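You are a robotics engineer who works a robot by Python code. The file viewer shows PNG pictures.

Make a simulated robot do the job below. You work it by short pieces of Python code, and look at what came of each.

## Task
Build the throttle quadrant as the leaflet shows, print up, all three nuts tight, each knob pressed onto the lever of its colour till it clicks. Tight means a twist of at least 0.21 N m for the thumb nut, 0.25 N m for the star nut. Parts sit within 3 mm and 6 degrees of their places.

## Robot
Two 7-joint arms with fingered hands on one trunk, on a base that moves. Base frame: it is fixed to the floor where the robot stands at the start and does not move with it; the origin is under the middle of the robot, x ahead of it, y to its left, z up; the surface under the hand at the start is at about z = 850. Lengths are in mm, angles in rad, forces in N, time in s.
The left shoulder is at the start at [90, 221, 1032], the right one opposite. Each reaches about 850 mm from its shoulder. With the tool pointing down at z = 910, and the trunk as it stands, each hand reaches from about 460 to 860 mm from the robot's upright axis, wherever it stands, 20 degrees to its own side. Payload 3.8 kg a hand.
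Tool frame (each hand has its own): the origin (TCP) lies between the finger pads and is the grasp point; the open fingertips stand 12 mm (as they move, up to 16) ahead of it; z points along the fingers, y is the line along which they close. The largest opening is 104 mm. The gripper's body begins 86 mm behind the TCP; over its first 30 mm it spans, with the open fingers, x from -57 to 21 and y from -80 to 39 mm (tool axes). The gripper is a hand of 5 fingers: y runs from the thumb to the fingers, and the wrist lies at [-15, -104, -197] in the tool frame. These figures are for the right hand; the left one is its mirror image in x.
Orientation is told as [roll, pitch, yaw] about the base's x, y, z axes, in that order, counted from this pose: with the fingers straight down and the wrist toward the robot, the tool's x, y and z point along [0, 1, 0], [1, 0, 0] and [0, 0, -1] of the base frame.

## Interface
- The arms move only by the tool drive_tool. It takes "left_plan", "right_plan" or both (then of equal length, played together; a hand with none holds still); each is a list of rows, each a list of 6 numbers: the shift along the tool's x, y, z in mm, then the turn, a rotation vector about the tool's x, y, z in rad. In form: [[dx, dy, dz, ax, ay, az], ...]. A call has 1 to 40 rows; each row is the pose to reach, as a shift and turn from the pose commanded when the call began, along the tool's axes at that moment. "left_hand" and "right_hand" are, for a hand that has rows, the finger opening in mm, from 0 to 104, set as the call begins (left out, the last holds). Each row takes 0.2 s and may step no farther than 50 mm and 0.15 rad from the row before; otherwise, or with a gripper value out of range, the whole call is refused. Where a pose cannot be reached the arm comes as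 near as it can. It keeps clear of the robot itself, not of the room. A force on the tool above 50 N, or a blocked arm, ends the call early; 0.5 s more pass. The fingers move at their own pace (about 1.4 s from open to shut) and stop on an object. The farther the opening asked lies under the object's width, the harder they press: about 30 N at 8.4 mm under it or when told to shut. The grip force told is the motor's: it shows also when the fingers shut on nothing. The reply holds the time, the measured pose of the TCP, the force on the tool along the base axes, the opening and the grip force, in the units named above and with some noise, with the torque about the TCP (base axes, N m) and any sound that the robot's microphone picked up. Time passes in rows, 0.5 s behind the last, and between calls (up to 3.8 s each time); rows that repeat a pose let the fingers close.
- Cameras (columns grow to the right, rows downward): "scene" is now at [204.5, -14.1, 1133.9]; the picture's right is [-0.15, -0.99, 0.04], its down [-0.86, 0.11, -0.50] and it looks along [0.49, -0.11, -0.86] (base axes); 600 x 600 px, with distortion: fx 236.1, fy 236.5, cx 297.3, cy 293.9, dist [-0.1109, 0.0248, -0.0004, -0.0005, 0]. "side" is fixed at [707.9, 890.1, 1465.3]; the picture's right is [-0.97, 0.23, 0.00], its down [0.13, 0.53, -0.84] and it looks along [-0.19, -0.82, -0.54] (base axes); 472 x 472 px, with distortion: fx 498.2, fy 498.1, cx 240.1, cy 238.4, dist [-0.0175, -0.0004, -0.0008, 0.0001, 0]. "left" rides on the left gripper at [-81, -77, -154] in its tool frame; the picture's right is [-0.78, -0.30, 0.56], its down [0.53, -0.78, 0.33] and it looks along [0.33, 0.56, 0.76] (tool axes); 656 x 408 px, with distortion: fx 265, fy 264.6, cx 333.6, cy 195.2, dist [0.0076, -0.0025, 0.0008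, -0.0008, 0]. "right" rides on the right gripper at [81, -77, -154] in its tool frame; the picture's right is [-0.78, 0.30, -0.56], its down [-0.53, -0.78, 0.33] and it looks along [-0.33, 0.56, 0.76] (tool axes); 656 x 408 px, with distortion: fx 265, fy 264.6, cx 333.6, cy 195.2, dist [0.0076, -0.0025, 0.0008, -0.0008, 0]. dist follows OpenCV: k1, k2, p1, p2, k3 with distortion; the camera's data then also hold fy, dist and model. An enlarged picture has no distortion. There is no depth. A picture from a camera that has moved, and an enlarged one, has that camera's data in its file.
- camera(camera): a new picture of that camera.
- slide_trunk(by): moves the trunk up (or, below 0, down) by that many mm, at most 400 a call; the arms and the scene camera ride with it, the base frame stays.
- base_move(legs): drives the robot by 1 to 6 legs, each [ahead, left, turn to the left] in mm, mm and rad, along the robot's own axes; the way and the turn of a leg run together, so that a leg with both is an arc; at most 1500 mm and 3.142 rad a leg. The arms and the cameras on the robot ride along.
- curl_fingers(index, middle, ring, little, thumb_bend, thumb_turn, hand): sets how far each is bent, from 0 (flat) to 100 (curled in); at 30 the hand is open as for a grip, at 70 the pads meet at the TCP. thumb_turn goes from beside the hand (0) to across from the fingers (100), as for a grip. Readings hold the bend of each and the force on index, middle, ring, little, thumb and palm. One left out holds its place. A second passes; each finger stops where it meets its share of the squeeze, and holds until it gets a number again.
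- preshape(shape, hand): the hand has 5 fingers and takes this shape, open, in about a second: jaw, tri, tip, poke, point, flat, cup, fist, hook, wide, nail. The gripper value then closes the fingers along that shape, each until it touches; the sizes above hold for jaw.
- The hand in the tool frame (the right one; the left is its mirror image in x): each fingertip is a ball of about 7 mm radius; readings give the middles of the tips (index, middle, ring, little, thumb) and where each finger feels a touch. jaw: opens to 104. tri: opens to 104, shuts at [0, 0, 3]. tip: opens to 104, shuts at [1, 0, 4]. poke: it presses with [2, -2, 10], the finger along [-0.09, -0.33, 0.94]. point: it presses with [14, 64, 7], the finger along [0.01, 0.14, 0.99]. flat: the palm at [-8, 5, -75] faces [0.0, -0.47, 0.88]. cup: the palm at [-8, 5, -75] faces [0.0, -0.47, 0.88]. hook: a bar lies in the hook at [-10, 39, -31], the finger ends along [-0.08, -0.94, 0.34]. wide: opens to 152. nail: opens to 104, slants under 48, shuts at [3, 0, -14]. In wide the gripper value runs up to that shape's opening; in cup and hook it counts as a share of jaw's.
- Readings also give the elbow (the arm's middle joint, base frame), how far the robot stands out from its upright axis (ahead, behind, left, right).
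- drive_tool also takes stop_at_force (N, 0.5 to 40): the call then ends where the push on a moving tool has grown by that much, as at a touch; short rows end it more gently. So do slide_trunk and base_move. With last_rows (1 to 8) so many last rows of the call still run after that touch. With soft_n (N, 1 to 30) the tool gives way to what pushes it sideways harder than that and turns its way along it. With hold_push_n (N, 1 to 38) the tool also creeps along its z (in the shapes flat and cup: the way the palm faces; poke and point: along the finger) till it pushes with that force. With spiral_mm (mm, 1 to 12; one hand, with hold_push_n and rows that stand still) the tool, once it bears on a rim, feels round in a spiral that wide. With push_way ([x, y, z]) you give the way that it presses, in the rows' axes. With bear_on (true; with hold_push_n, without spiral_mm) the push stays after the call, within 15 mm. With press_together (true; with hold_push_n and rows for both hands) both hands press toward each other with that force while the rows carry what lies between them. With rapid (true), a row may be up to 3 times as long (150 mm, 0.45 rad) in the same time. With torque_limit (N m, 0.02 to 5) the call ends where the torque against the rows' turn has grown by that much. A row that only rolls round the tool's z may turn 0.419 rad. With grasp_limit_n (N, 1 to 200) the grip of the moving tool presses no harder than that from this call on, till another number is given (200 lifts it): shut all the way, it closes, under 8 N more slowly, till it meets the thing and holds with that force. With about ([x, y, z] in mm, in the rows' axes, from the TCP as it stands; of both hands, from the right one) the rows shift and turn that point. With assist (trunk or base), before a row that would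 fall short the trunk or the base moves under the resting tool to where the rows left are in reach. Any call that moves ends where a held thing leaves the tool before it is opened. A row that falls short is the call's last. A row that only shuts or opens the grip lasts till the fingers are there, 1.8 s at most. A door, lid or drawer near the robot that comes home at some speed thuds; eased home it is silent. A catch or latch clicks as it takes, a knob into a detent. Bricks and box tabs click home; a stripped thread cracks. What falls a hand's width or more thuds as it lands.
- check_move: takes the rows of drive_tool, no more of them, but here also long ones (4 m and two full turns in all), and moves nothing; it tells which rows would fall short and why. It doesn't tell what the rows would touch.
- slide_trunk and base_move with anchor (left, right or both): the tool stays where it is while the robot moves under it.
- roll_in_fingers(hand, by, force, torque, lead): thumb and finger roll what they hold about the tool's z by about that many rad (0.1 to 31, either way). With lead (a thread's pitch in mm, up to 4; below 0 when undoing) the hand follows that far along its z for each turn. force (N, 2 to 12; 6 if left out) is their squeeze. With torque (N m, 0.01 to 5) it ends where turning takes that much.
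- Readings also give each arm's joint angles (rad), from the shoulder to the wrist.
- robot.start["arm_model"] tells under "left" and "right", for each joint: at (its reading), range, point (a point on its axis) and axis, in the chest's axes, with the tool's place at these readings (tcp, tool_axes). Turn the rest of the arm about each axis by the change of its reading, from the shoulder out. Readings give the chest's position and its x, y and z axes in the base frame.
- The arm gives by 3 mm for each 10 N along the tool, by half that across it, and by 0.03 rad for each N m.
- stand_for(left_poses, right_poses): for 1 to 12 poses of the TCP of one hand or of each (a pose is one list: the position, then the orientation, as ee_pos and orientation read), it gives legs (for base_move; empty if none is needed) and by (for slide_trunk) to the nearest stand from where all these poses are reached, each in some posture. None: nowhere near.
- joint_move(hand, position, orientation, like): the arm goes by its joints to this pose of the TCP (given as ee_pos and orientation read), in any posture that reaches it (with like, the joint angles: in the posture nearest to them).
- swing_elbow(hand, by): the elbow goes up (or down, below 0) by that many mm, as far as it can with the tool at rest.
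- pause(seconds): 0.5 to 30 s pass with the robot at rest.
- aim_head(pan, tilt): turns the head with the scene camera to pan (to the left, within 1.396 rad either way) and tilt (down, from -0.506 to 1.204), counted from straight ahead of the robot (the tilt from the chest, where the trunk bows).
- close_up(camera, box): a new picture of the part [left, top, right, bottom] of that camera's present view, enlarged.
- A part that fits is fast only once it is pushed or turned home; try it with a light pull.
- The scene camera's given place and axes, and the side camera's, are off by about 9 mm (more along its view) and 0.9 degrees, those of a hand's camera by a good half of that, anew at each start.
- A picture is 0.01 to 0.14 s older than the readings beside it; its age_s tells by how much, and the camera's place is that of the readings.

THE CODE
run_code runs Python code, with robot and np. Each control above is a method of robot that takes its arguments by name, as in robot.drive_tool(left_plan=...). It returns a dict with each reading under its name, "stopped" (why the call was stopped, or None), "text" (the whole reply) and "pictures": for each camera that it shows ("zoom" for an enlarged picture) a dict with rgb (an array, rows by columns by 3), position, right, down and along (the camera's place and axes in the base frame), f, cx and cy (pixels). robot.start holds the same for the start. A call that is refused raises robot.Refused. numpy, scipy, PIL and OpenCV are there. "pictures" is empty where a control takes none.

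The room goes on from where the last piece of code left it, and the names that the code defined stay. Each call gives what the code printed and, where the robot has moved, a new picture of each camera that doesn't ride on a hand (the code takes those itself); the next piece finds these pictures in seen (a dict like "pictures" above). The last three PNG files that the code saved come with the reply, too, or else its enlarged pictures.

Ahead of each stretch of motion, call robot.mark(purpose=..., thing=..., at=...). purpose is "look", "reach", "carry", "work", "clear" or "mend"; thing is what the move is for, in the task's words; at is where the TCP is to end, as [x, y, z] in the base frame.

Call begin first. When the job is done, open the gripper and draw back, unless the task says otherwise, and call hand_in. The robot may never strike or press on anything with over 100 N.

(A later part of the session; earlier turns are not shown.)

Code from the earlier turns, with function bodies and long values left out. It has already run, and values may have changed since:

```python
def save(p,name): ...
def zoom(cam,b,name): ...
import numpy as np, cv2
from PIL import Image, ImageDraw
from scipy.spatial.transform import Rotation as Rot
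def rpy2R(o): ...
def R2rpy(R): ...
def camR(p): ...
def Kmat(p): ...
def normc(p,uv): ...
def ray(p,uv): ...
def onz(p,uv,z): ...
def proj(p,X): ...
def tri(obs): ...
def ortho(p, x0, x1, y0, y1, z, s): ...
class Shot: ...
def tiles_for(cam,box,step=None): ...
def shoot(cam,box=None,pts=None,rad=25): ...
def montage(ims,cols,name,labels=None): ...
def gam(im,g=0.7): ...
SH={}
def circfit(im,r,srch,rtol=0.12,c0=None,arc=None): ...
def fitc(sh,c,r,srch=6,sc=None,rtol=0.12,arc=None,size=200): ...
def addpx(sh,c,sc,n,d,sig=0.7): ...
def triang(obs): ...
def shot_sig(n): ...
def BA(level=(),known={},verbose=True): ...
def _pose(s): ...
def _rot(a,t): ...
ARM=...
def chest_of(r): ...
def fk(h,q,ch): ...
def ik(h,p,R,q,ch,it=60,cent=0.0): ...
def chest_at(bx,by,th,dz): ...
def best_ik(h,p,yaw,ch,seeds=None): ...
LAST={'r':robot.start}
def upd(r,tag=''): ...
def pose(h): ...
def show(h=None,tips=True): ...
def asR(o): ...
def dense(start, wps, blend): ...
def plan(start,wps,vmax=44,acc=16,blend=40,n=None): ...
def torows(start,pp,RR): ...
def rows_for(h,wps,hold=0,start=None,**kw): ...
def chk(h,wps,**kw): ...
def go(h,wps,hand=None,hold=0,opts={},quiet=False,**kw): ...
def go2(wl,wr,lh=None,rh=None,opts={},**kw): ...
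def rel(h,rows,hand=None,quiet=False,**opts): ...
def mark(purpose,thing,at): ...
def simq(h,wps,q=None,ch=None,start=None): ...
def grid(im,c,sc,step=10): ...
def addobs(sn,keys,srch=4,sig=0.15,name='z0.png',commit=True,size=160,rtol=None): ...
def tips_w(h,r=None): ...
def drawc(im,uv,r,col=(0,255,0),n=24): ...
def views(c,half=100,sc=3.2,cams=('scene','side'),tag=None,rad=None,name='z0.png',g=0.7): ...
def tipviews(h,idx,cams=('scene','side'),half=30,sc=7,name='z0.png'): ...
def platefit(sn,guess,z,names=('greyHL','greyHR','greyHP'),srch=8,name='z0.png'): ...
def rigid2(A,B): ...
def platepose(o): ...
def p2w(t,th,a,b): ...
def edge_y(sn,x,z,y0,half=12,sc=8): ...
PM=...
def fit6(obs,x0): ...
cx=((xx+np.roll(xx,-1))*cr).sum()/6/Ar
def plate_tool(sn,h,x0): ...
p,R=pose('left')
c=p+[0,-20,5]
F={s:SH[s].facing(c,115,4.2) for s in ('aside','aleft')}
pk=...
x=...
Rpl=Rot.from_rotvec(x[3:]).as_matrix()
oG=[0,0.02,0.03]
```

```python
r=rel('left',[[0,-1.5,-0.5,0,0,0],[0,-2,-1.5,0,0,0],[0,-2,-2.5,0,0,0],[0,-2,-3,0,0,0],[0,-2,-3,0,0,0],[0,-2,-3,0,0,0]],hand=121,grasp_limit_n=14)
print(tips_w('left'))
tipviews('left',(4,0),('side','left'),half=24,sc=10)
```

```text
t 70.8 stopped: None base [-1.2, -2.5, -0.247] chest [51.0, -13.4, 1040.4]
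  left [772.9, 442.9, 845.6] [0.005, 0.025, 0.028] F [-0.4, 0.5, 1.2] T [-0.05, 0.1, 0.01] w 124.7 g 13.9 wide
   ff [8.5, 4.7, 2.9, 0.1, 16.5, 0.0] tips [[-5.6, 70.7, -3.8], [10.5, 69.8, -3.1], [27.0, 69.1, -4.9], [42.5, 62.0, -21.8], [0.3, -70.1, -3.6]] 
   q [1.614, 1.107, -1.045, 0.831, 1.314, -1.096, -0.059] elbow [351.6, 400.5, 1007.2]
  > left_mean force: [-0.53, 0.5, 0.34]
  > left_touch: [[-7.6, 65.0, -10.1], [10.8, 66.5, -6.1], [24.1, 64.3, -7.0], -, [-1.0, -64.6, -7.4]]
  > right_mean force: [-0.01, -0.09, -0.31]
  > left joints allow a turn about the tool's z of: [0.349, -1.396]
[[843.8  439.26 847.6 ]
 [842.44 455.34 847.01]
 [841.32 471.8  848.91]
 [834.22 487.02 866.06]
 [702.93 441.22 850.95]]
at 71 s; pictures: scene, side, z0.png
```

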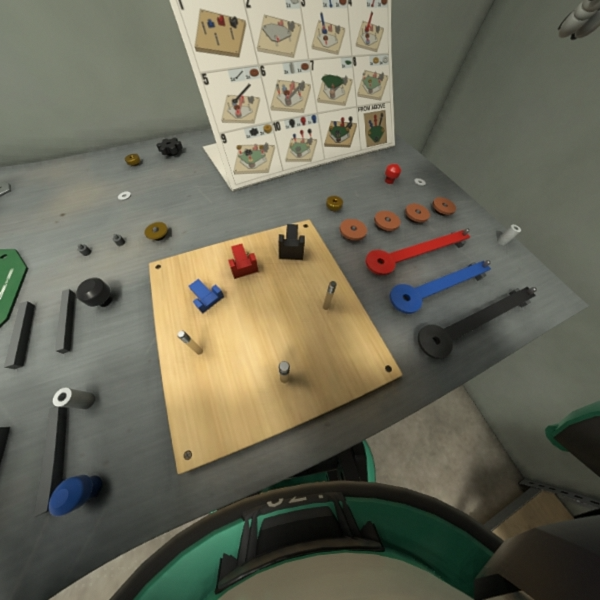

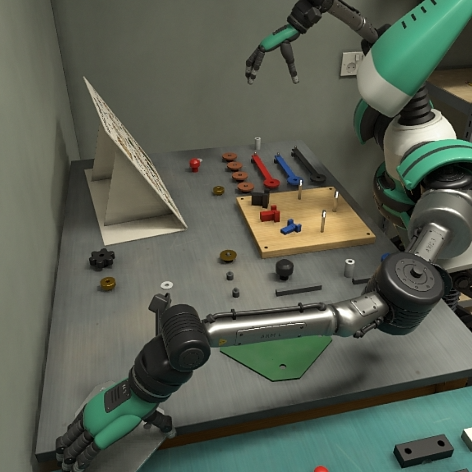

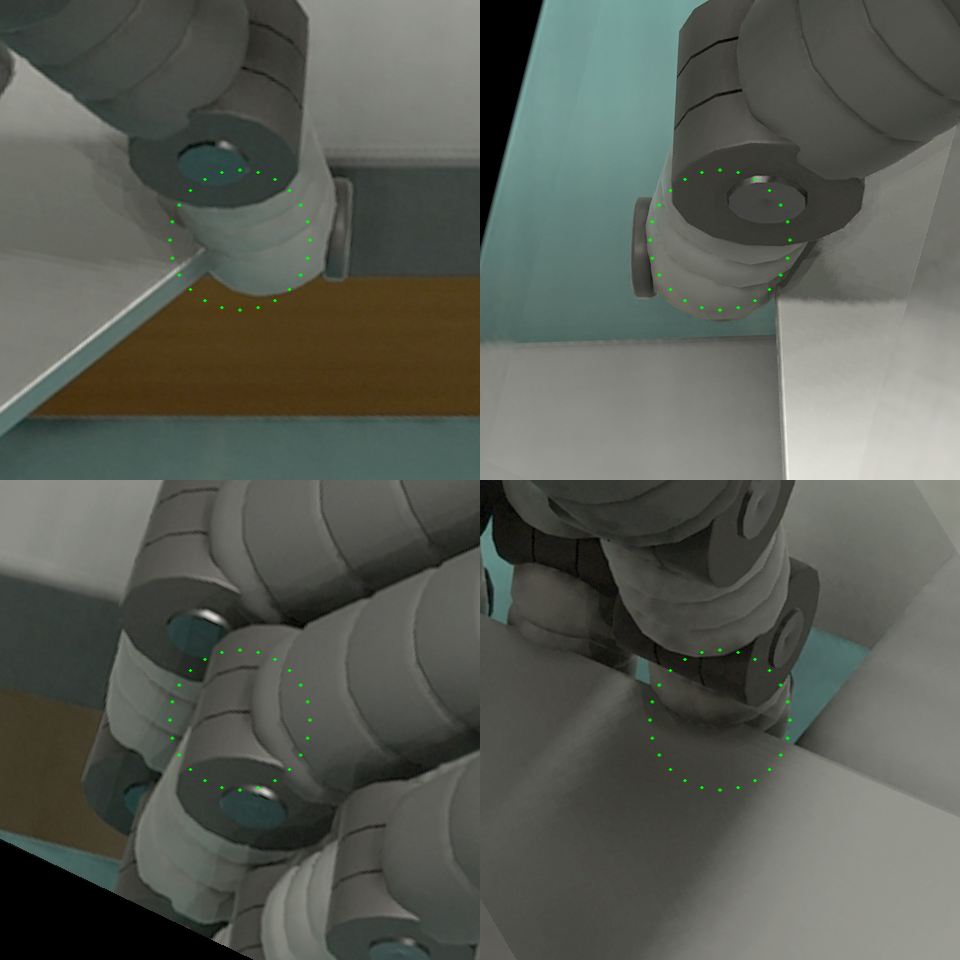

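```python
def tl(h='left'):
    return [l for l in LAST['r']['text'].split('\n') if l.startswith(h+'_touch') or l.startswith(h+'_mean')]
r=rel('left',[[0,0,-1.5,0,0,0],[0,0,-3,0,0,0],[0,0,-4.5,0,0,0],[0,0,-5.5,0,0,0]]+[[0,0,-5.5,0,0,0]]*3)
p,R=pose('left'); c=p+[0,-20,5]
SH['aleft']=shoot('left',pts=[c+[0,-30,0]],rad=90); F={'aleft':SH['aleft'].facing(c,115,4.2)}
Image.fromarray(gam(F['aleft'][0])).save('z0.png')
```

```text
t 72.4 stopped: None base [-1.2, -2.5, -0.247] chest [51.3, -13.3, 1040.3]
  left [772.9, 441.6, 850.3] [0.005, 0.025, 0.028] F [-1.1, 1.0, -0.7] T [-0.02, 0.12, -0.05] w 124.0 g 11.1 wide
   ff [7.6, 4.7, 2.5, 0.1, 14.4, 0.0] tips [[-5.6, 70.7, -3.8], [11.6, 70.3, -1.3], [27.6, 68.5, -4.8], [42.5, 62.0, -21.8], [-0.5, -69.9, -3.7]] 
   q [1.625, 1.103, -1.044, 0.827, 1.307, -1.107, -0.061] elbow [351.1, 399.7, 1007.2]
  > left_mean force: [-0.43, 0.11, -0.77]
  > left_touch: [[-6.8, 65.4, -8.7], [10.9, 65.9, -6.0], [25.1, 63.9, -7.3], -, [-1.4, -65.0, -3.7]]
  > right_mean force: [0.15, 0.08, -0.18]
  > left joints allow a turn about the tool's z of: [0.349, -1.396]
at 72 s; pictures: scene, side, z0.png
```

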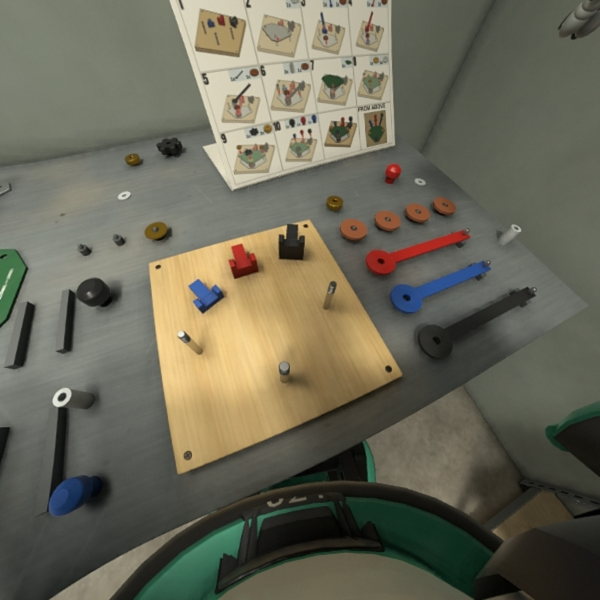

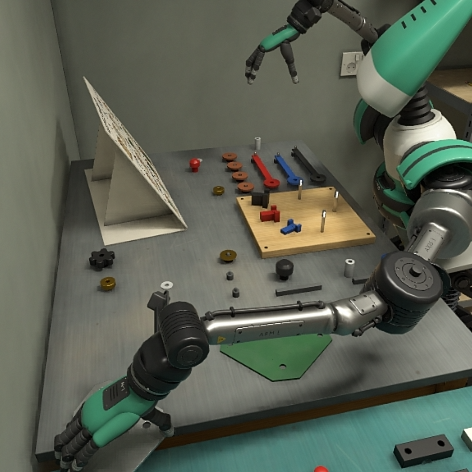

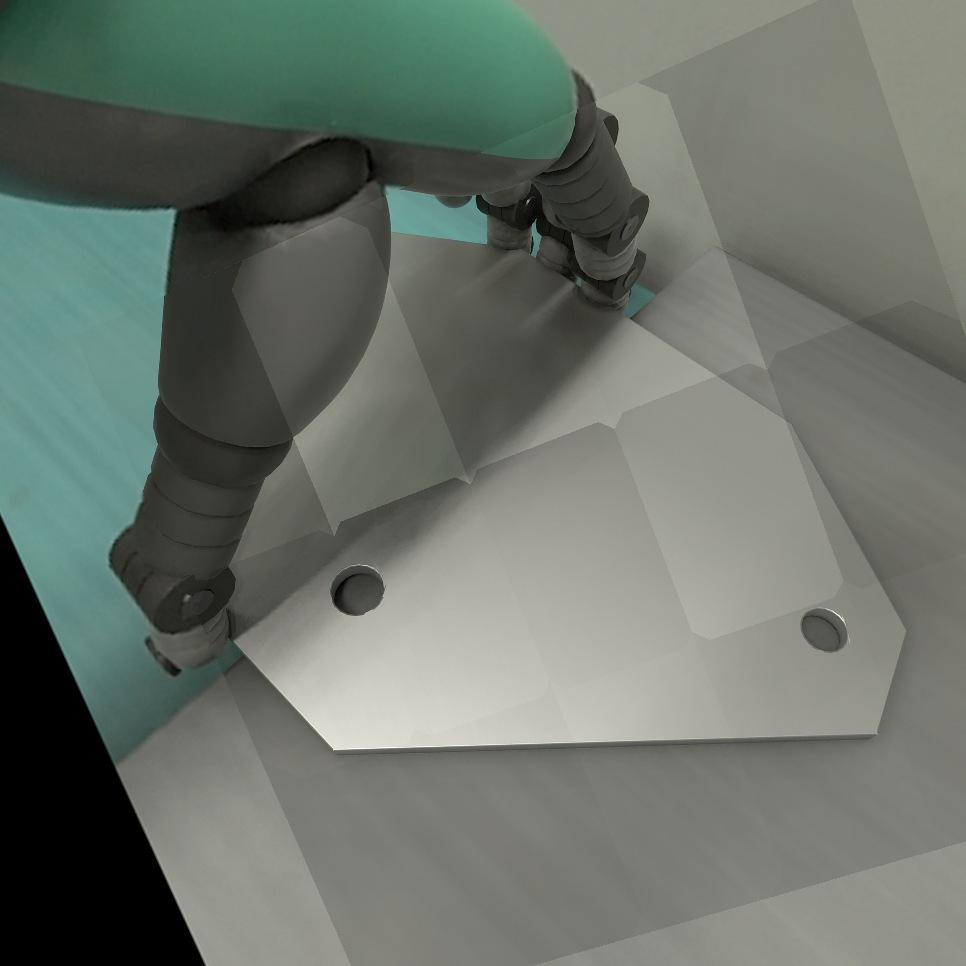

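```python
pk={'aleft':{'HR':(825,629),'HP':(358,590),'nR':(333,749),'eR1':(877,734),'eR2':(906,629),'fR':(789,421),'fL':(527,252)}}
obs=[(SH[s],F[s][2](np.array(uv,float)),np.array(PM[k]),1) for s in pk for k,uv in pk[s].items()]
x,res=fit6(obs,np.array([735,427,855,0,0,0])); print(x,np.degrees(Rot.from_rotvec(x[3:]).as_euler('xyz')),res)
Rpl=Rot.from_rotvec(x[3:]).as_matrix()
for k in PM: print(k,x[:3]+Rpl@np.r_[PM[k],0])
tipviews('left',(4,0),('side','left'),half=24,sc=10)
```

```text
[734.39 423.61 852.97  -0.01  -0.04  -0.02] [-0.32 -2.35 -1.28] [-0.03  0.29  0.02  0.04 -0.3  -0.28 -0.33  0.27  0.23 -0.3   0.64 -0.83 -0.26  0.79]
HP [734.39 423.61 852.97]
HL [797.94 501.06 855.06]
HR [794.4  343.4  855.95]
nL [709.31 446.17 851.79]
nR [708.32 402.18 852.04]
eR1 [782.14 325.12 855.57]
eR2 [806.05 330.39 856.51]
fR [837.06 376.31 857.48]
fL [839.09 466.29 856.97]
eL1 [786.52 519.87 854.47]
eL2 [810.17 513.54 855.48]
at 72 s; pictures: z0.png
```

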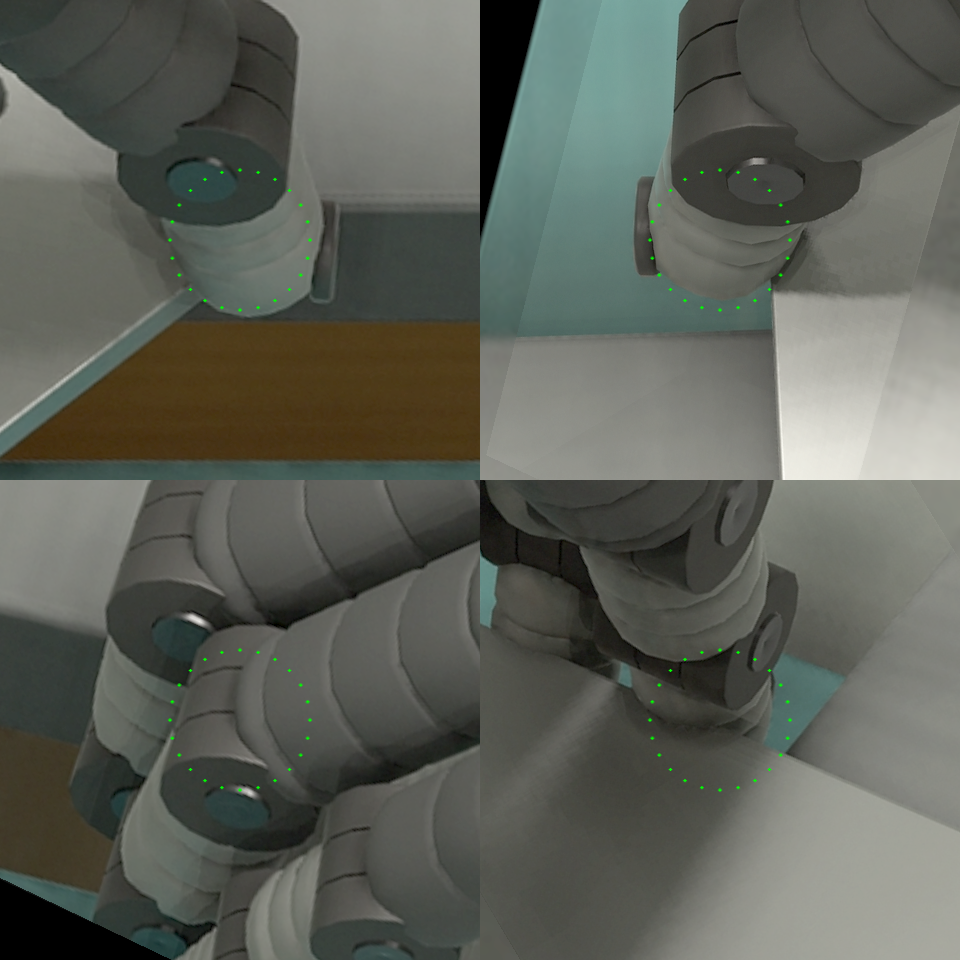

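```python
r=rel('left',[[0,0,-1,0,0,0],[0,0,-2,0,0,0],[0,0,-3,0,0,0]]+[[0,0,-3,0,0,0]]*3)
tipviews('left',(4,0),('side','left'),half=24,sc=10)
```

```text
t 74.1 stopped: None base [-1.2, -2.5, -0.247] chest [51.2, -13.4, 1040.3]
  left [773.2, 442.9, 853.2] [0.002, 0.022, 0.03] F [0.7, 0.3, 2.2] T [0.0, 0.04, 0.01] w 118.7 g 1.6 wide
   ff [1.4, 0.2, 0.1, 0.0, 1.8, 0.0] tips [[-5.9, 64.4, -1.3], [11.1, 63.2, 1.1], [27.1, 67.1, -3.7], [43.5, 56.9, -19.3], [1.5, -64.8, -2.8]] 
   q [1.632, 1.1, -1.04, 0.82, 1.307, -1.112, -0.066] elbow [349.3, 397.8, 1009.5]
  > left_mean force: [0.97, 0.36, 3.0]
  > left_touch: [[-6.5, 57.7, 0.9], [10.7, 58.8, 6.4], -, -, [-1.0, -66.8, 3.9]]
  > right_mean force: [0.23, 0.02, -0.12]
  > left joints allow a turn about the tool's z of: [0.349, -1.222]
at 74 s; pictures: scene, side, z0.png
```

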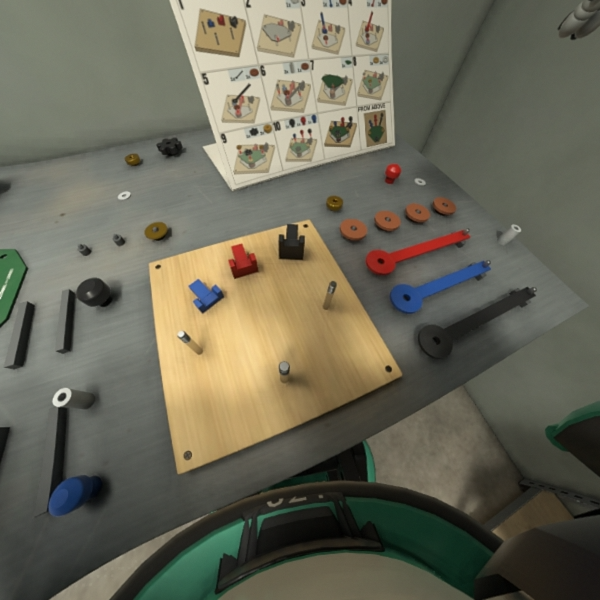

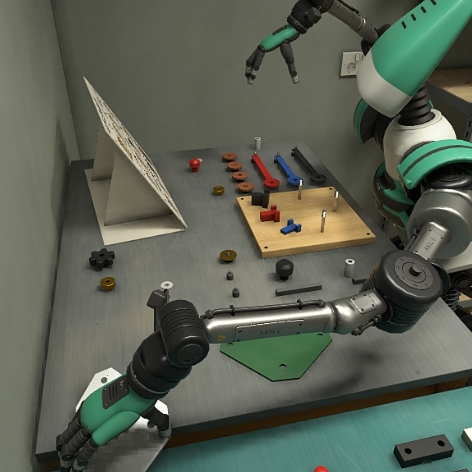

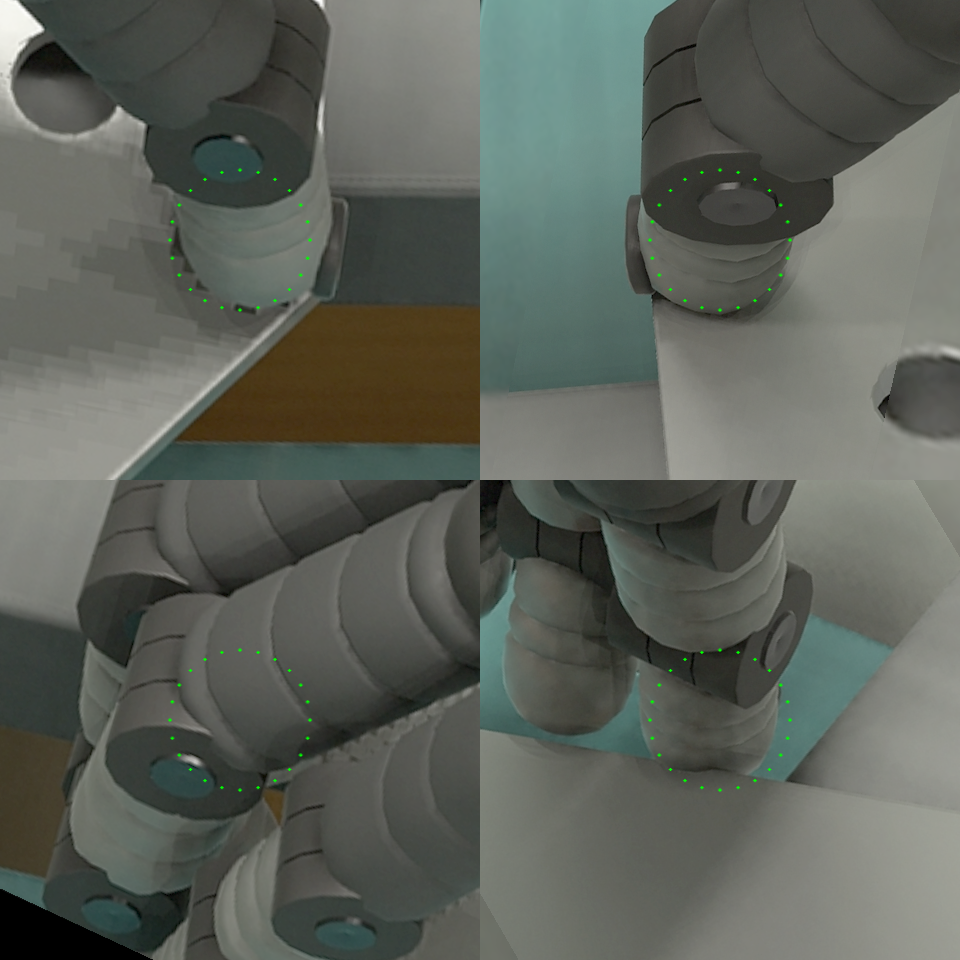

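```python
SH['aside']=shoot('side',[60,350,472,472]); SH['aleft']=shoot('left',[130,60,560,408])
c=[770,420,855]
F={s:SH[s].facing(c,115,4.2) for s in ('aside','aleft')}
for i,s in enumerate(F): Image.fromarray(gam(F[s][0])).save(f'z{i}.png')
c=[520,540,830]
montage([grid(gam(SH[s].ortho(c,200,1.6)),c,1.6,40) for s in ('aside','left0')],2,'z2.png')
```

```text
at 74 s; pictures: z0.png, z1.png, z2.png
```

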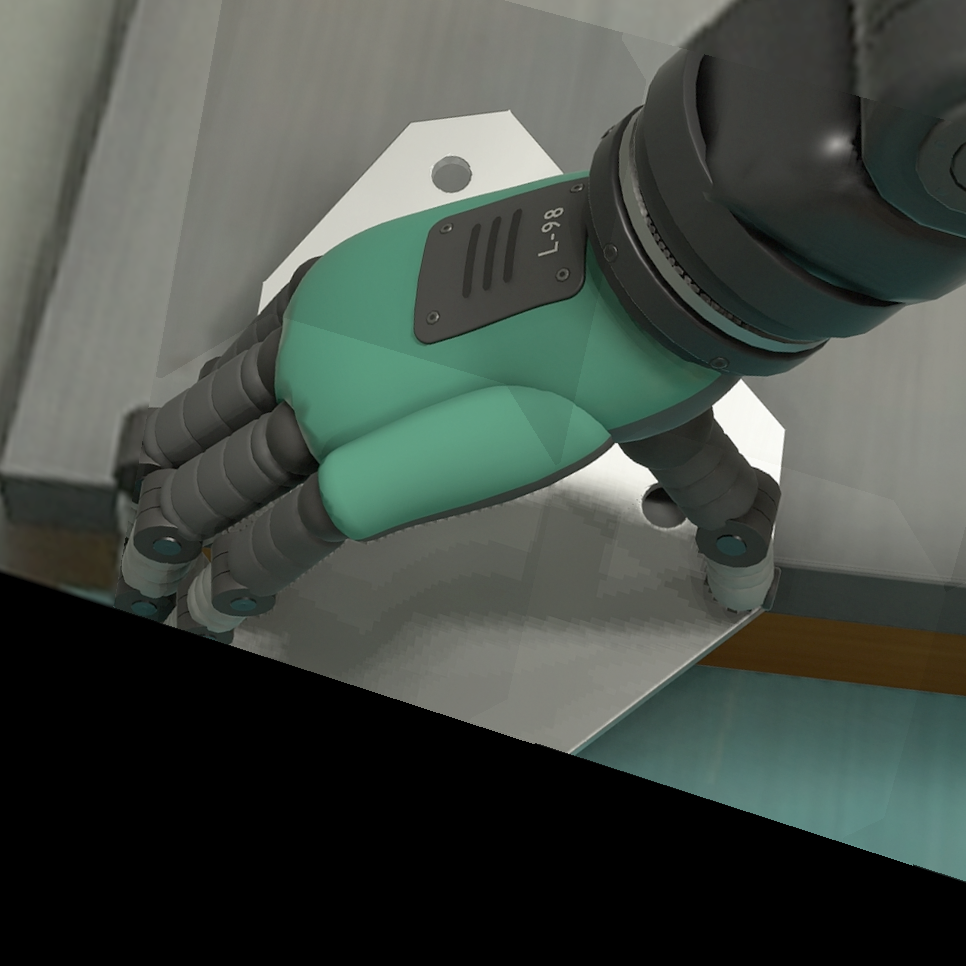

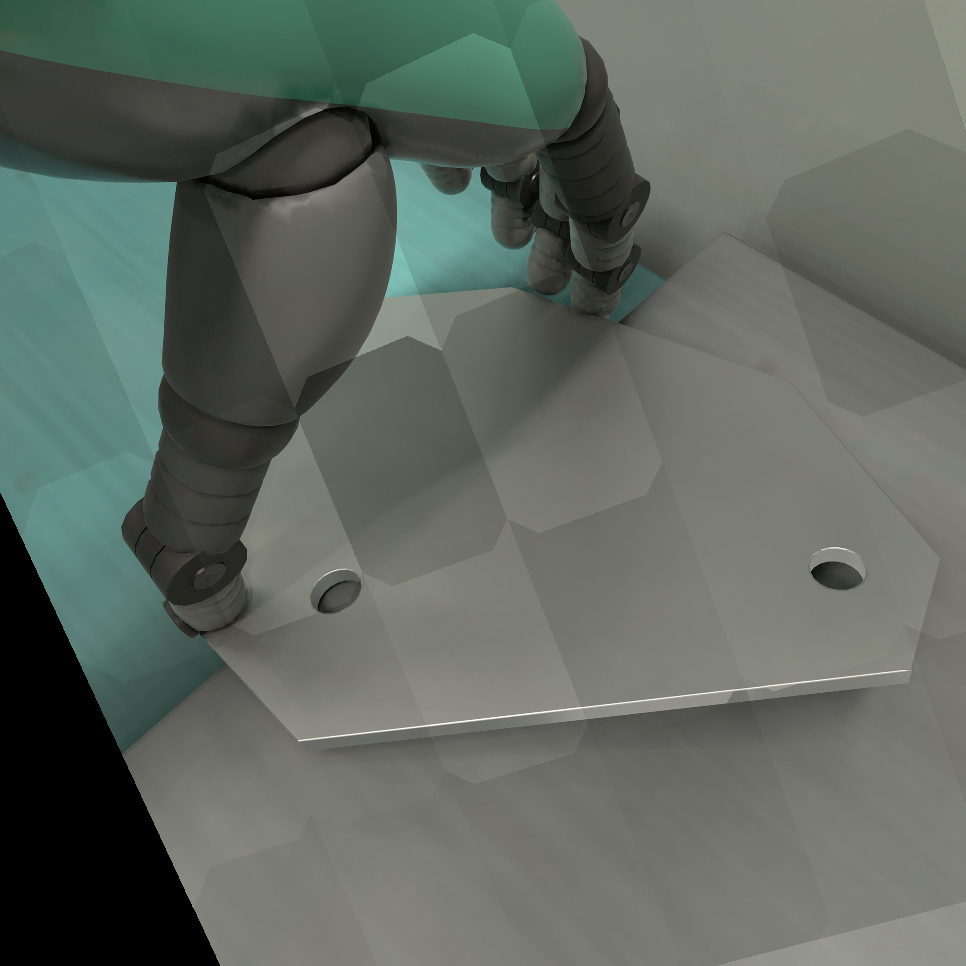

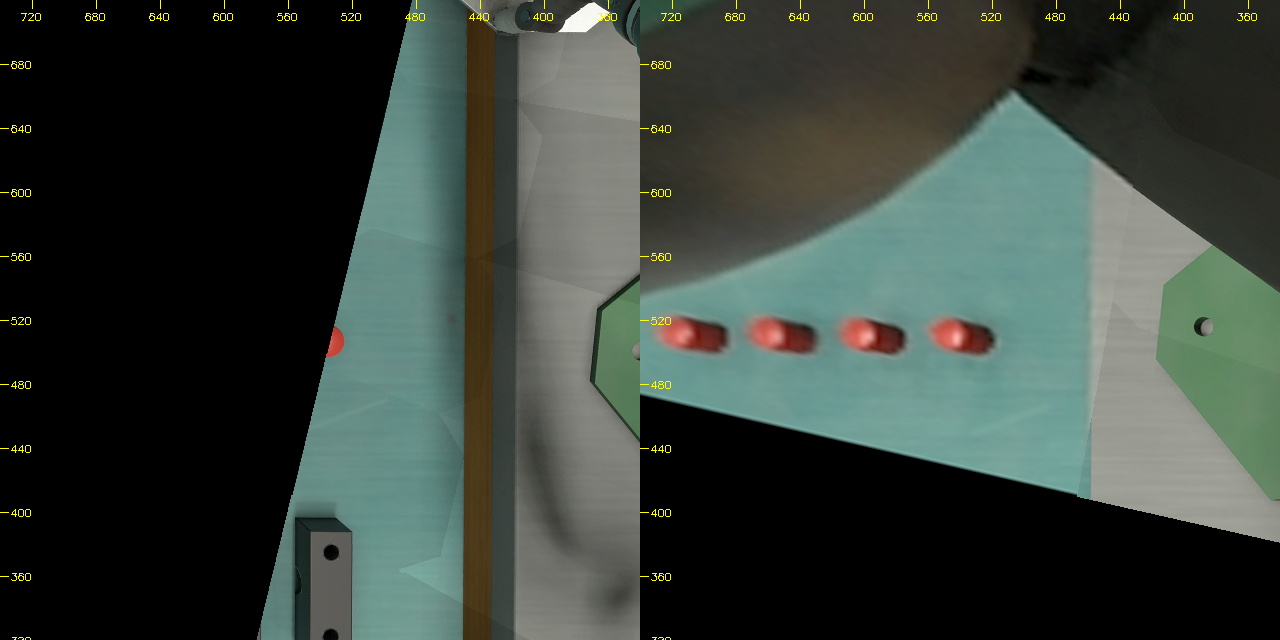

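```python
pk={'aside':{'HR':(451,174),'eR1':(511,110),'eR2':(411,123),'fR':(264,282),'nR':(785,431),'nL':(764,606)}}
obs=[(SH[s],F[s][2](np.array(uv,float)),np.array(PM[k]),1) for s in pk for k,uv in pk[s].items()]
pk={'aleft':{'HR':(838,568),'HP':(336,591),'nR':(298,740),'eR1':(911,670),'eR2':(939,557),'fR':(786,379),'fL':(512,288)}}
obs2=[(SH[s],F[s][2](np.array(uv,float)),np.array(PM[k]),1) for s in pk for k,uv in pk[s].items()]
for o in (obs,obs2,obs+obs2):
    x,res=fit6(o,np.array([725,422,857,-0.3,0,0])); Rpl=Rot.from_rotvec(x[3:]).as_matrix(); print(x[:3],np.degrees(Rot.from_rotvec(x[3:]).as_euler('xyz')),np.abs(res).max(),'COM',x[:3]+Rpl@np.array([cx,0,-2]))
def Rpin(yaw,gam_): return rpy2R([0,-(np.pi/2-gam_),yaw])
chn=chest_of(LAST['r']); qn=np.array(LAST['r']['left_joint angles'])
for yaw in (-0.5,-0.65,-0.78):
  for g in (0.5,0.7):
    q,e,P,mg=ik('left',np.array([728,452,852.]),Rpin(yaw,g),qn,chn,it=80,cent=0.005); print('pick',yaw,g,round(e,1),round(mg,2),q,'elbow',P[3],'wrist',P[5])
for b in [(-240,-30,0,0),(-320,-30,0,0),(-400,-30,0,0),(-320,-100,0,0),(-240,50,0,0),(-240,-30,-0.25,0)]:
  for yaw in (-0.52,-0.78,0.52):
    q,e,P,mg=ik('left',np.array([245,-39,930.]),Rpin(yaw,0.35),[1.0,0.6,-0.5,1.8,1.0,-0.8,0.3],chest_at(*b),it=100,cent=0.01); print('place',b,yaw,round(e,1),round(mg,2),q,'elbow',P[3],'wrist',P[5])
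```

```text
[725.89 421.34 855.62] [-19.06  -0.55  -0.07] 0.36999773775196154 COM [772.25 420.63 854.17]
[726.99 423.11 857.89] [-18.8   -0.05  -0.16] 0.5059502292904955 COM [773.34 422.34 856.04]
[726.32 423.25 858.02] [-19.08  -0.31  -0.33] 0.874083607605384 COM [772.67 422.33 856.38]
pick -0.5 0.5 55.7 0.0 [ 2.97  2.04 -2.57  1.36  2.86 -0.64 -1.71] elbow [175.47 459.02 911.97] wrist [491.07 550.69 890.51]
pick -0.5 0.7 56.6 0.0 [ 2.97  1.98 -2.57  1.29  2.86 -0.7  -1.67] elbow [184.73 464.   927.52] wrist [496.36 568.5  906.83]
pick -0.65 0.5 72.7 0.0 [ 2.97  2.01 -2.57  1.3   2.86 -0.8  -1.69] elbow [180.86 462.05 920.95] wrist [492.15 566.91 897.23]
pick -0.65 0.7 0.0 0.63 [ 0.73  1.02  0.2   0.75  2.23 -1.17 -1.5 ] elbow [288.35 415.   907.35] wrist [563.41 595.93 899.2 ]
pick -0.78 0.5 28.5 0.37 [ 1.03  1.01 -0.07  0.4   2.48 -1.46 -1.73] elbow [324.23 400.75 933.53] wrist [572.38 609.16 874.84]
pick -0.78 0.7 5.9 0.28 [ 1.18  1.01 -0.09  0.32  2.17 -1.45 -1.65] elbow [337.63 396.71 953.48] wrist [580.9  612.44 901.1 ]
place (-240, -30, 0, 0) -0.52 0.0 0.08 [ 0.15  0.33 -0.53  2.43 -0.41 -0.32  0.58] elbow [-164.44  272.7   750.6 ] wrist [ 60.57  83.85 899.52]
place (-240, -30, 0, 0) -0.78 0.0 0.14 [ 0.3   0.58 -0.48  2.37  0.31 -0.15  0.25] elbow [-122.71  340.84  781.47] wrist [ 98.36 127.14 899.53]
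place (-240, -30, 0, 0) 0.52 0.0 0.32 [ 0.56 -0.08 -1.11  1.92 -1.67 -1.57  1.01] elbow [-60.48 141.75 757.63] wrist [  45.69 -135.84  899.52]
place (-320, -30, 0, 0) -0.52 0.0 0.32 [ 0.4   0.3  -0.5   2.19 -0.23 -0.29  0.53] elbow [-173.68  263.77  753.83] wrist [ 60.58  83.85 899.53]
place (-320, -30, 0, 0) -0.78 0.0 0.41 [ 0.58  0.57 -0.56  2.1   0.55 -0.09  0.14] elbow [-134.13  336.55  796.68] wrist [ 98.35 127.14 899.53]
place (-320, -30, 0, 0) 0.52 0.0 0.33 [ 0.78 -0.07 -1.04  1.73 -1.46 -1.57  1.11] elbow [-80.15 146.09 784.88] wrist [  45.68 -135.84  899.52]
place (-400, -30, 0, 0) -0.52 0.0 0.61 [ 0.62  0.25 -0.49  1.9  -0.05 -0.21  0.43] elbow [-193.04  249.45  770.15] wrist [ 60.57  83.86 899.53]
place (-400, -30, 0, 0) -0.78 0.0 0.73 [ 0.91  0.6  -0.77  1.79  0.88  0.05 -0.02] elbow [-146.84  338.63  839.28] wrist [ 98.35 127.14 899.54]
place (-400, -30, 0, 0) 0.52 0.0 0.34 [ 1.02 -0.06 -1.04  1.46 -1.26 -1.56  1.26] elbow [-106.87  146.8   826.63] wrist [  45.68 -135.84  899.53]
place (-320, -100, 0, 0) -0.52 0.0 0.27 [ 0.32  0.47 -0.33  2.25  0.08 -0.21  0.41] elbow [-194.99  245.41  768.9 ] wrist [ 60.58  83.85 899.53]
place (-320, -100, 0, 0) -0.78 0.0 0.39 [ 0.59  0.89 -0.55  2.12  0.92  0.1   0.01] elbow [-149.81  338.63  853.01] wrist [ 98.35 127.14 899.53]
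place (-320, -100, 0, 0) 0.52 0.0 0.48 [ 0.65  0.08 -0.91  1.94 -1.45 -1.44  1.08] elbow [-109.94  121.41  765.12] wrist [  45.69 -135.85  899.52]
place (-240, 50, 0, 0) -0.52 0.0 0.23 [ 0.32  0.2  -0.8   2.29 -0.78 -0.46  0.81] elbow [-120.99  309.62  742.89] wrist [ 60.58  83.85 899.52]
place (-240, 50, 0, 0) -0.78 0.0 0.24 [ 0.4   0.33 -0.68  2.27 -0.02 -0.26  0.37] elbow [-96.76 349.51 754.77] wrist [ 98.36 127.13 899.53]
place (-240, 50, 0, 0) 0.52 0.0 0.07 [ 0.58 -0.33 -1.14  1.62 -1.77 -1.59  1.08] elbow [-62.73 151.08 779.57] wrist [  45.68 -135.84  899.52]
place (-240, -30, -0.25, 0) -0.52 24.4 0.0 [-0.03  0.68 -0.35  2.51 -1.2  -0.47  1.54] elbow [-100.65  343.11  801.02] wrist [ 77.54  76.94 877.64]
place (-240, -30, -0.25, 0) -0.78 7.9 0.0 [-0.13  0.68 -0.06  2.51 -0.69 -0.06  1.3 ] elbow [-117.38  355.62  812.1 ] wrist [105.55 127.24 893.44]
place (-240, -30, -0.25, 0) 0.52 0.0 0.4 [ 0.38  0.02 -0.91  2.12 -1.8  -1.54  0.97] elbow [-58.18 134.66 743.  ] wrist [  45.69 -135.85  899.52]
at 74 s; pictures: none, as the robot has not moved
```

```python
YP=-0.62; GP=np.radians(39)
pre=np.array([690,487,900.])
p,R=pose('left')
w=[(p+[0,0,14],R,0.05),(p+[-8,0,50],R),(pre+[15,-10,25],Rpin(YP*0.7,np.radians(55))),(pre,Rpin(YP,GP))]
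chk('left',w,vmax=30,acc=8,blend=10)
for e,mg,el,q in simq('left',w)[::2]: print(round(e,1),round(mg,2),el,q)
```

```text
26 rows: every row is in reach
left fingertips at the last pose, as now bent (base frame): [[718.0, 459.0, 951.0], [728.0, 472.0, 949.0], [736.0, 486.0, 955.0], [731.0, 509.0, 957.0], [655.0, 513.0, 852.0]]
0.0 0.78 [ 352.01  395.32 1008.14] [ 1.63  1.09 -1.03  0.81  1.3  -1.12 -0.07]
0.0 0.77 [ 352.8   394.5  1008.19] [ 1.63  1.09 -1.    0.81  1.28 -1.13 -0.08]
0.0 0.77 [ 353.56  393.72 1008.37] [ 1.62  1.08 -0.97  0.81  1.26 -1.15 -0.08]
0.0 0.77 [ 354.    393.36 1009.33] [ 1.63  1.08 -0.95  0.81  1.25 -1.16 -0.08]
0.0 0.83 [ 331.91  414.7  1013.09] [ 1.6   1.18 -0.89  0.95  1.3  -1.18 -0.09]
0.0 1.11 [ 272.12  454.46 1015.01] [ 1.32  1.43 -0.78  1.16  1.68 -0.9  -0.3 ]
0.0 0.48 [ 229.19  471.92 1039.95] [ 1.11  1.62 -0.81  1.22  2.39 -0.66 -0.87]
0.0 0.01 [ 217.96  475.03 1014.43] [ 2.4   1.66 -2.14  1.13  2.85 -0.79 -1.41]
16.2 0.0 [208.02 472.05 971.53] [ 2.94  1.8  -2.57  1.09  2.86 -0.93 -1.56]
at 74 s; pictures: scene, side
```

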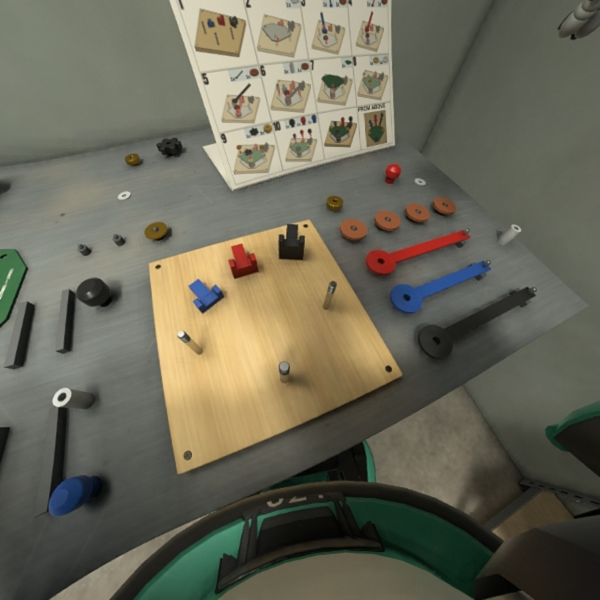

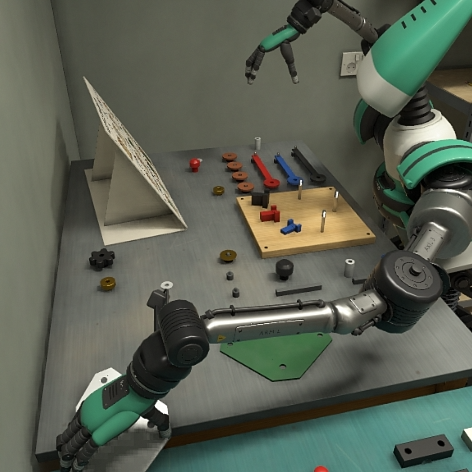

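```python
def family(h,p,R,q,ch,step=0.06,n=60):
    q,e,P,mg=ik(h,np.array(p,float),R,q,ch,it=100); out=[]
    if e>2: return out
    m=ARM[h]
    for sgn in (1,-1):
        qq=q.copy(); last=None; o=[]
        for i in range(n):
            x,T,P,A=fk(h,qq,ch); J=np.r_[np.cross(A,x-P).T,300*A.T]; v=np.linalg.svd(J)[2][-1]
            if last is None: v=v*sgn
            elif v@last<0: v=-v
            last=v; q2=qq+step*v
            if (q2<m['lo']).any() or (q2>m['hi']).any(): break
            qq,e,P,mg=ik(h,np.array(p,float),R,q2,ch,it=6)
            o.append((qq.copy(),P[3].copy(),mg))
        out=o[::-1]+out if sgn==1 else out+o
    return out
for P_,g in ((pre,GP),([735,456,852],GP)):
    print(P_)
    for q,el,mg in family('left',P_,Rpin(YP,g),[0.73,1.02,0.2,0.75,2.23,-1.17,-1.5],chn)[::6]: print('  ',q,el,round(mg,2))
```

```text
[690. 487. 900.]
   [ 1.86  0.63  1.89  0.91 -0.32 -1.88 -1.85] [ 400.46  329.49 1019.65] 0.13
   [ 1.72  0.6   1.75  0.91 -0.05 -1.9  -1.74] [401.11 323.43 991.96] 0.11
   [ 1.57  0.59  1.6   0.91  0.22 -1.89 -1.62] [396.23 322.17 964.16] 0.12
   [ 1.43  0.6   1.45  0.91  0.49 -1.85 -1.52] [386.01 325.84 937.72] 0.16
   [ 1.28  0.62  1.3   0.91  0.76 -1.79 -1.43] [370.83 334.46 914.33] 0.22
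   [ 1.13  0.67  1.14  0.91  1.02 -1.7  -1.35] [351.4  347.76 895.87] 0.31
   [ 0.98  0.73  0.99  0.91  1.28 -1.59 -1.3 ] [329.04 364.96 884.21] 0.42
   [ 0.84  0.81  0.84  0.91  1.53 -1.48 -1.29] [305.61 384.72 880.7 ] 0.53
   [ 0.7   0.9   0.69  0.91  1.79 -1.36 -1.3 ] [283.27 405.23 885.76] 0.65
   [ 0.57  1.01  0.56  0.91  2.05 -1.25 -1.34] [264.02 424.6  898.66] 0.76
   [ 0.43  1.14  0.4   0.91  2.37 -1.15 -1.42] [247.33 443.66 921.35] 0.49
   [ 0.32  1.25  0.27  0.91  2.64 -1.08 -1.52] [238.72 455.88 945.05] 0.22
[735, 456, 852]
   [ 1.79  0.65  2.09  0.73 -0.42 -1.69 -1.93] [ 397.44  332.37 1000.08] 0.32
   [ 1.68  0.61  1.91  0.73 -0.15 -1.72 -1.85] [398.52 324.3  979.23] 0.29
   [ 1.56  0.58  1.73  0.73  0.12 -1.72 -1.75] [395.32 320.43 957.5 ] 0.29
   [ 1.44  0.58  1.54  0.73  0.38 -1.7  -1.66] [388.08 321.01 936.34] 0.31
   [ 1.32  0.59  1.35  0.73  0.65 -1.65 -1.58] [377.21 326.08 917.23] 0.36
   [ 1.19  0.62  1.17  0.73  0.92 -1.58 -1.52] [363.42 335.39 901.62] 0.42
   [ 1.08  0.67  0.98  0.73  1.18 -1.5  -1.47] [347.7  348.35 890.88] 0.5
   [ 0.97  0.74  0.79  0.73  1.44 -1.41 -1.45] [331.35 363.92 886.  ] 0.6
   [ 0.88  0.82  0.59  0.73  1.7  -1.32 -1.45] [315.83 380.7  887.35] 0.69
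   [ 0.8   0.91  0.4   0.73  1.97 -1.23 -1.47] [302.45 397.16 894.55] 0.69
   [ 0.75  1.02  0.16  0.73  2.27 -1.14 -1.53] [290.9  414.08 908.8 ] 0.59
   [ 0.74  1.11 -0.05  0.73  2.53 -1.09 -1.6 ] [284.84 425.52 924.02] 0.33
   [ 0.77  1.19 -0.29  0.73  2.77 -1.05 -1.67] [282.15 433.67 939.99] 0.09
at 74 s; pictures: none, as the robot has not moved
```

```python
mark('mend','grey base plate',[773,443,975])
r=rel('left',[[0,0,-1.2*i,0,0,0] for i in range(1,8)]+[[0,0,-12,0,0,0]],hand=126)
r=upd(robot.slide_trunk(by=110)); show(); print(LAST['r']['chest axes'],LAST['r']['stands out'])
SH['aside']=shoot('side',[50,350,200,472])
c=[765,420,855.3]; Image.fromarray(grid(gam(SH['aside'].ortho(c,110,4)),c,4,10)).save('z0.png')
```

```text
t 76.0 stopped: None base [-1.2, -2.5, -0.247] chest [51.2, -13.4, 1040.3]
  left [772.7, 442.4, 864.9] [0.001, 0.02, 0.032] F [0.0, 0.5, 0.7] T [-0.02, -0.02, -0.02] w 125.2 g 0.1 wide
   ff [0.0, 0.0, 0.1, 0.0, 0.1, 0.1] tips [[-5.6, 69.0, -3.7], [11.7, 70.2, -3.0], [26.2, 70.6, -5.8], [43.1, 66.9, -26.9], [0.3, -70.1, -3.9]] 
   q [1.653, 1.098, -1.033, 0.82, 1.295, -1.134, -0.068] elbow [353.9, 396.7, 1012.1]
  > left joints allow a turn about the tool's z of: [0.349, -1.222]
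t 78.0 stopped: None base [-1.2, -2.5, -0.247] chest [8.6, -2.5, 1161.4]
  left [771.8, 441.3, 977.3] [0.0, 0.014, 0.029] F [0.3, 0.2, 0.0] T [-0.04, 0.04, 0.03] w 125.2 g 0.2 wide
   ff [0.0, 0.0, 0.0, 0.0, 0.1, 0.0] tips [[-5.6, 69.0, -3.7], [11.7, 70.2, -3.0], [26.2, 70.6, -5.8], [43.1, 66.9, -26.9], [0.3, -70.1, -3.9]] 
   q [1.592, 0.705, -0.33, 0.241, 0.628, -1.115, -0.379] elbow [369.2, 321.8, 1159.8]
  right [318.1, -371.0, 1213.9] [-0.002, 0.007, -0.242] F [0.2, -0.6, 0.5] T [0.01, 0.02, -0.03] w 103.4 g 0.1 jaw
   ff [0.1, 0.0, 0.0, 0.0, 0.0, 0.0] tips [[5.4, 58.2, 2.7], [-11.1, 58.8, 3.8], [-27.6, 57.7, -0.2], [-42.6, 56.5, -17.9], [0.5, -59.1, 1.8]] 
   q [0.37, 2.035, 0.424, 2.089, 1.937, -1.351, 0.667] elbow [-75.3, -471.9, 1301.5]
[[0.9622, -0.2384, -0.1314], [0.2404, 0.9707, -0.0002], [0.1276, -0.0314, 0.9913]] [724.0, 352.0, 683.0, 556.0]
at 78 s; pictures: scene, side, z0.png
```

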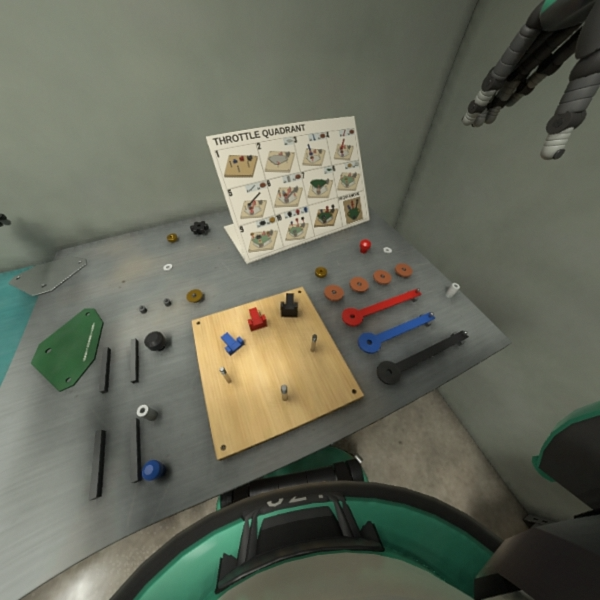

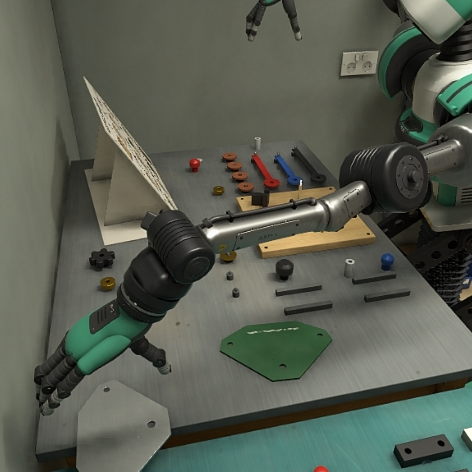

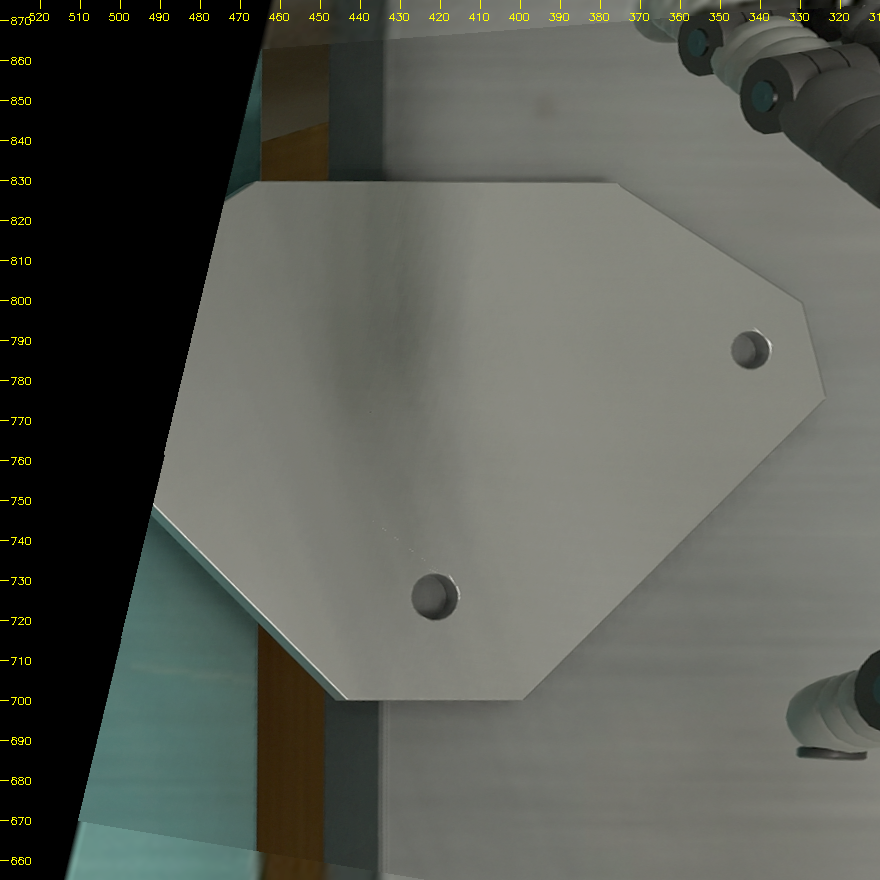

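```python
o,_=platefit('aside',[None,(787.5,342.3),(726,421)],855.3,srch=3)
t,th,res=platepose(o); print(t,th,res)
YP=np.radians(-21); GP=np.radians(39)
pin=np.r_[p2w(t,th,0,27),852]; eh=np.array([np.cos(YP),np.sin(YP),0])
pre=pin-55*eh+[0,0,45]; print(pin,pre)
p,R=pose('left')
w=[(pre+[15,-5,35],Rpin(YP*0.8,np.radians(50))),(pre,Rpin(YP,GP))]
chk('left',w+[(pin-30*eh+[0,0,0],Rpin(YP,GP)),(pin,Rpin(YP,GP)),(pin+[0,0,40],Rpin(YP,0.45))],vmax=35,acc=10)
chn=chest_of(LAST['r'])
for P_ in (pre,pin-30*eh,pin):
    fam=family('left',P_,Rpin(YP,GP),[0.73,1.02,0.2,0.75,2.23,-1.17,-1.5],chn); print(P_,min(e[2] for q,e,m in fam),max(e[2] for q,e,m in fam))
```

```text
aside greyHR [787.42 342.43 855.3 ] 4.72
aside greyHP [725.79 421.32 855.3 ] 5.76
[725.76 421.36] -0.002050947452639107 [0.05 0.05]
[725.82 448.36 852.  ] [674.47 468.07 897.  ]
17 rows: every row is in reach
left fingertips at the last pose, as now bent (base frame): [[748.0, 434.0, 958.0], [755.0, 450.0, 959.0], [759.0, 465.0, 962.0], [745.0, 488.0, 968.0], [693.0, 462.0, 834.0]]
[674.47 468.07 897.  ] 932.155438733624 1097.6599579266704
[697.81 459.11 852.  ] 945.7871648219877 1076.6363080288972
[725.82 448.36 852.  ] 965.1994615470853 1071.7798131981135
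at 78 s; pictures: scene, side
```

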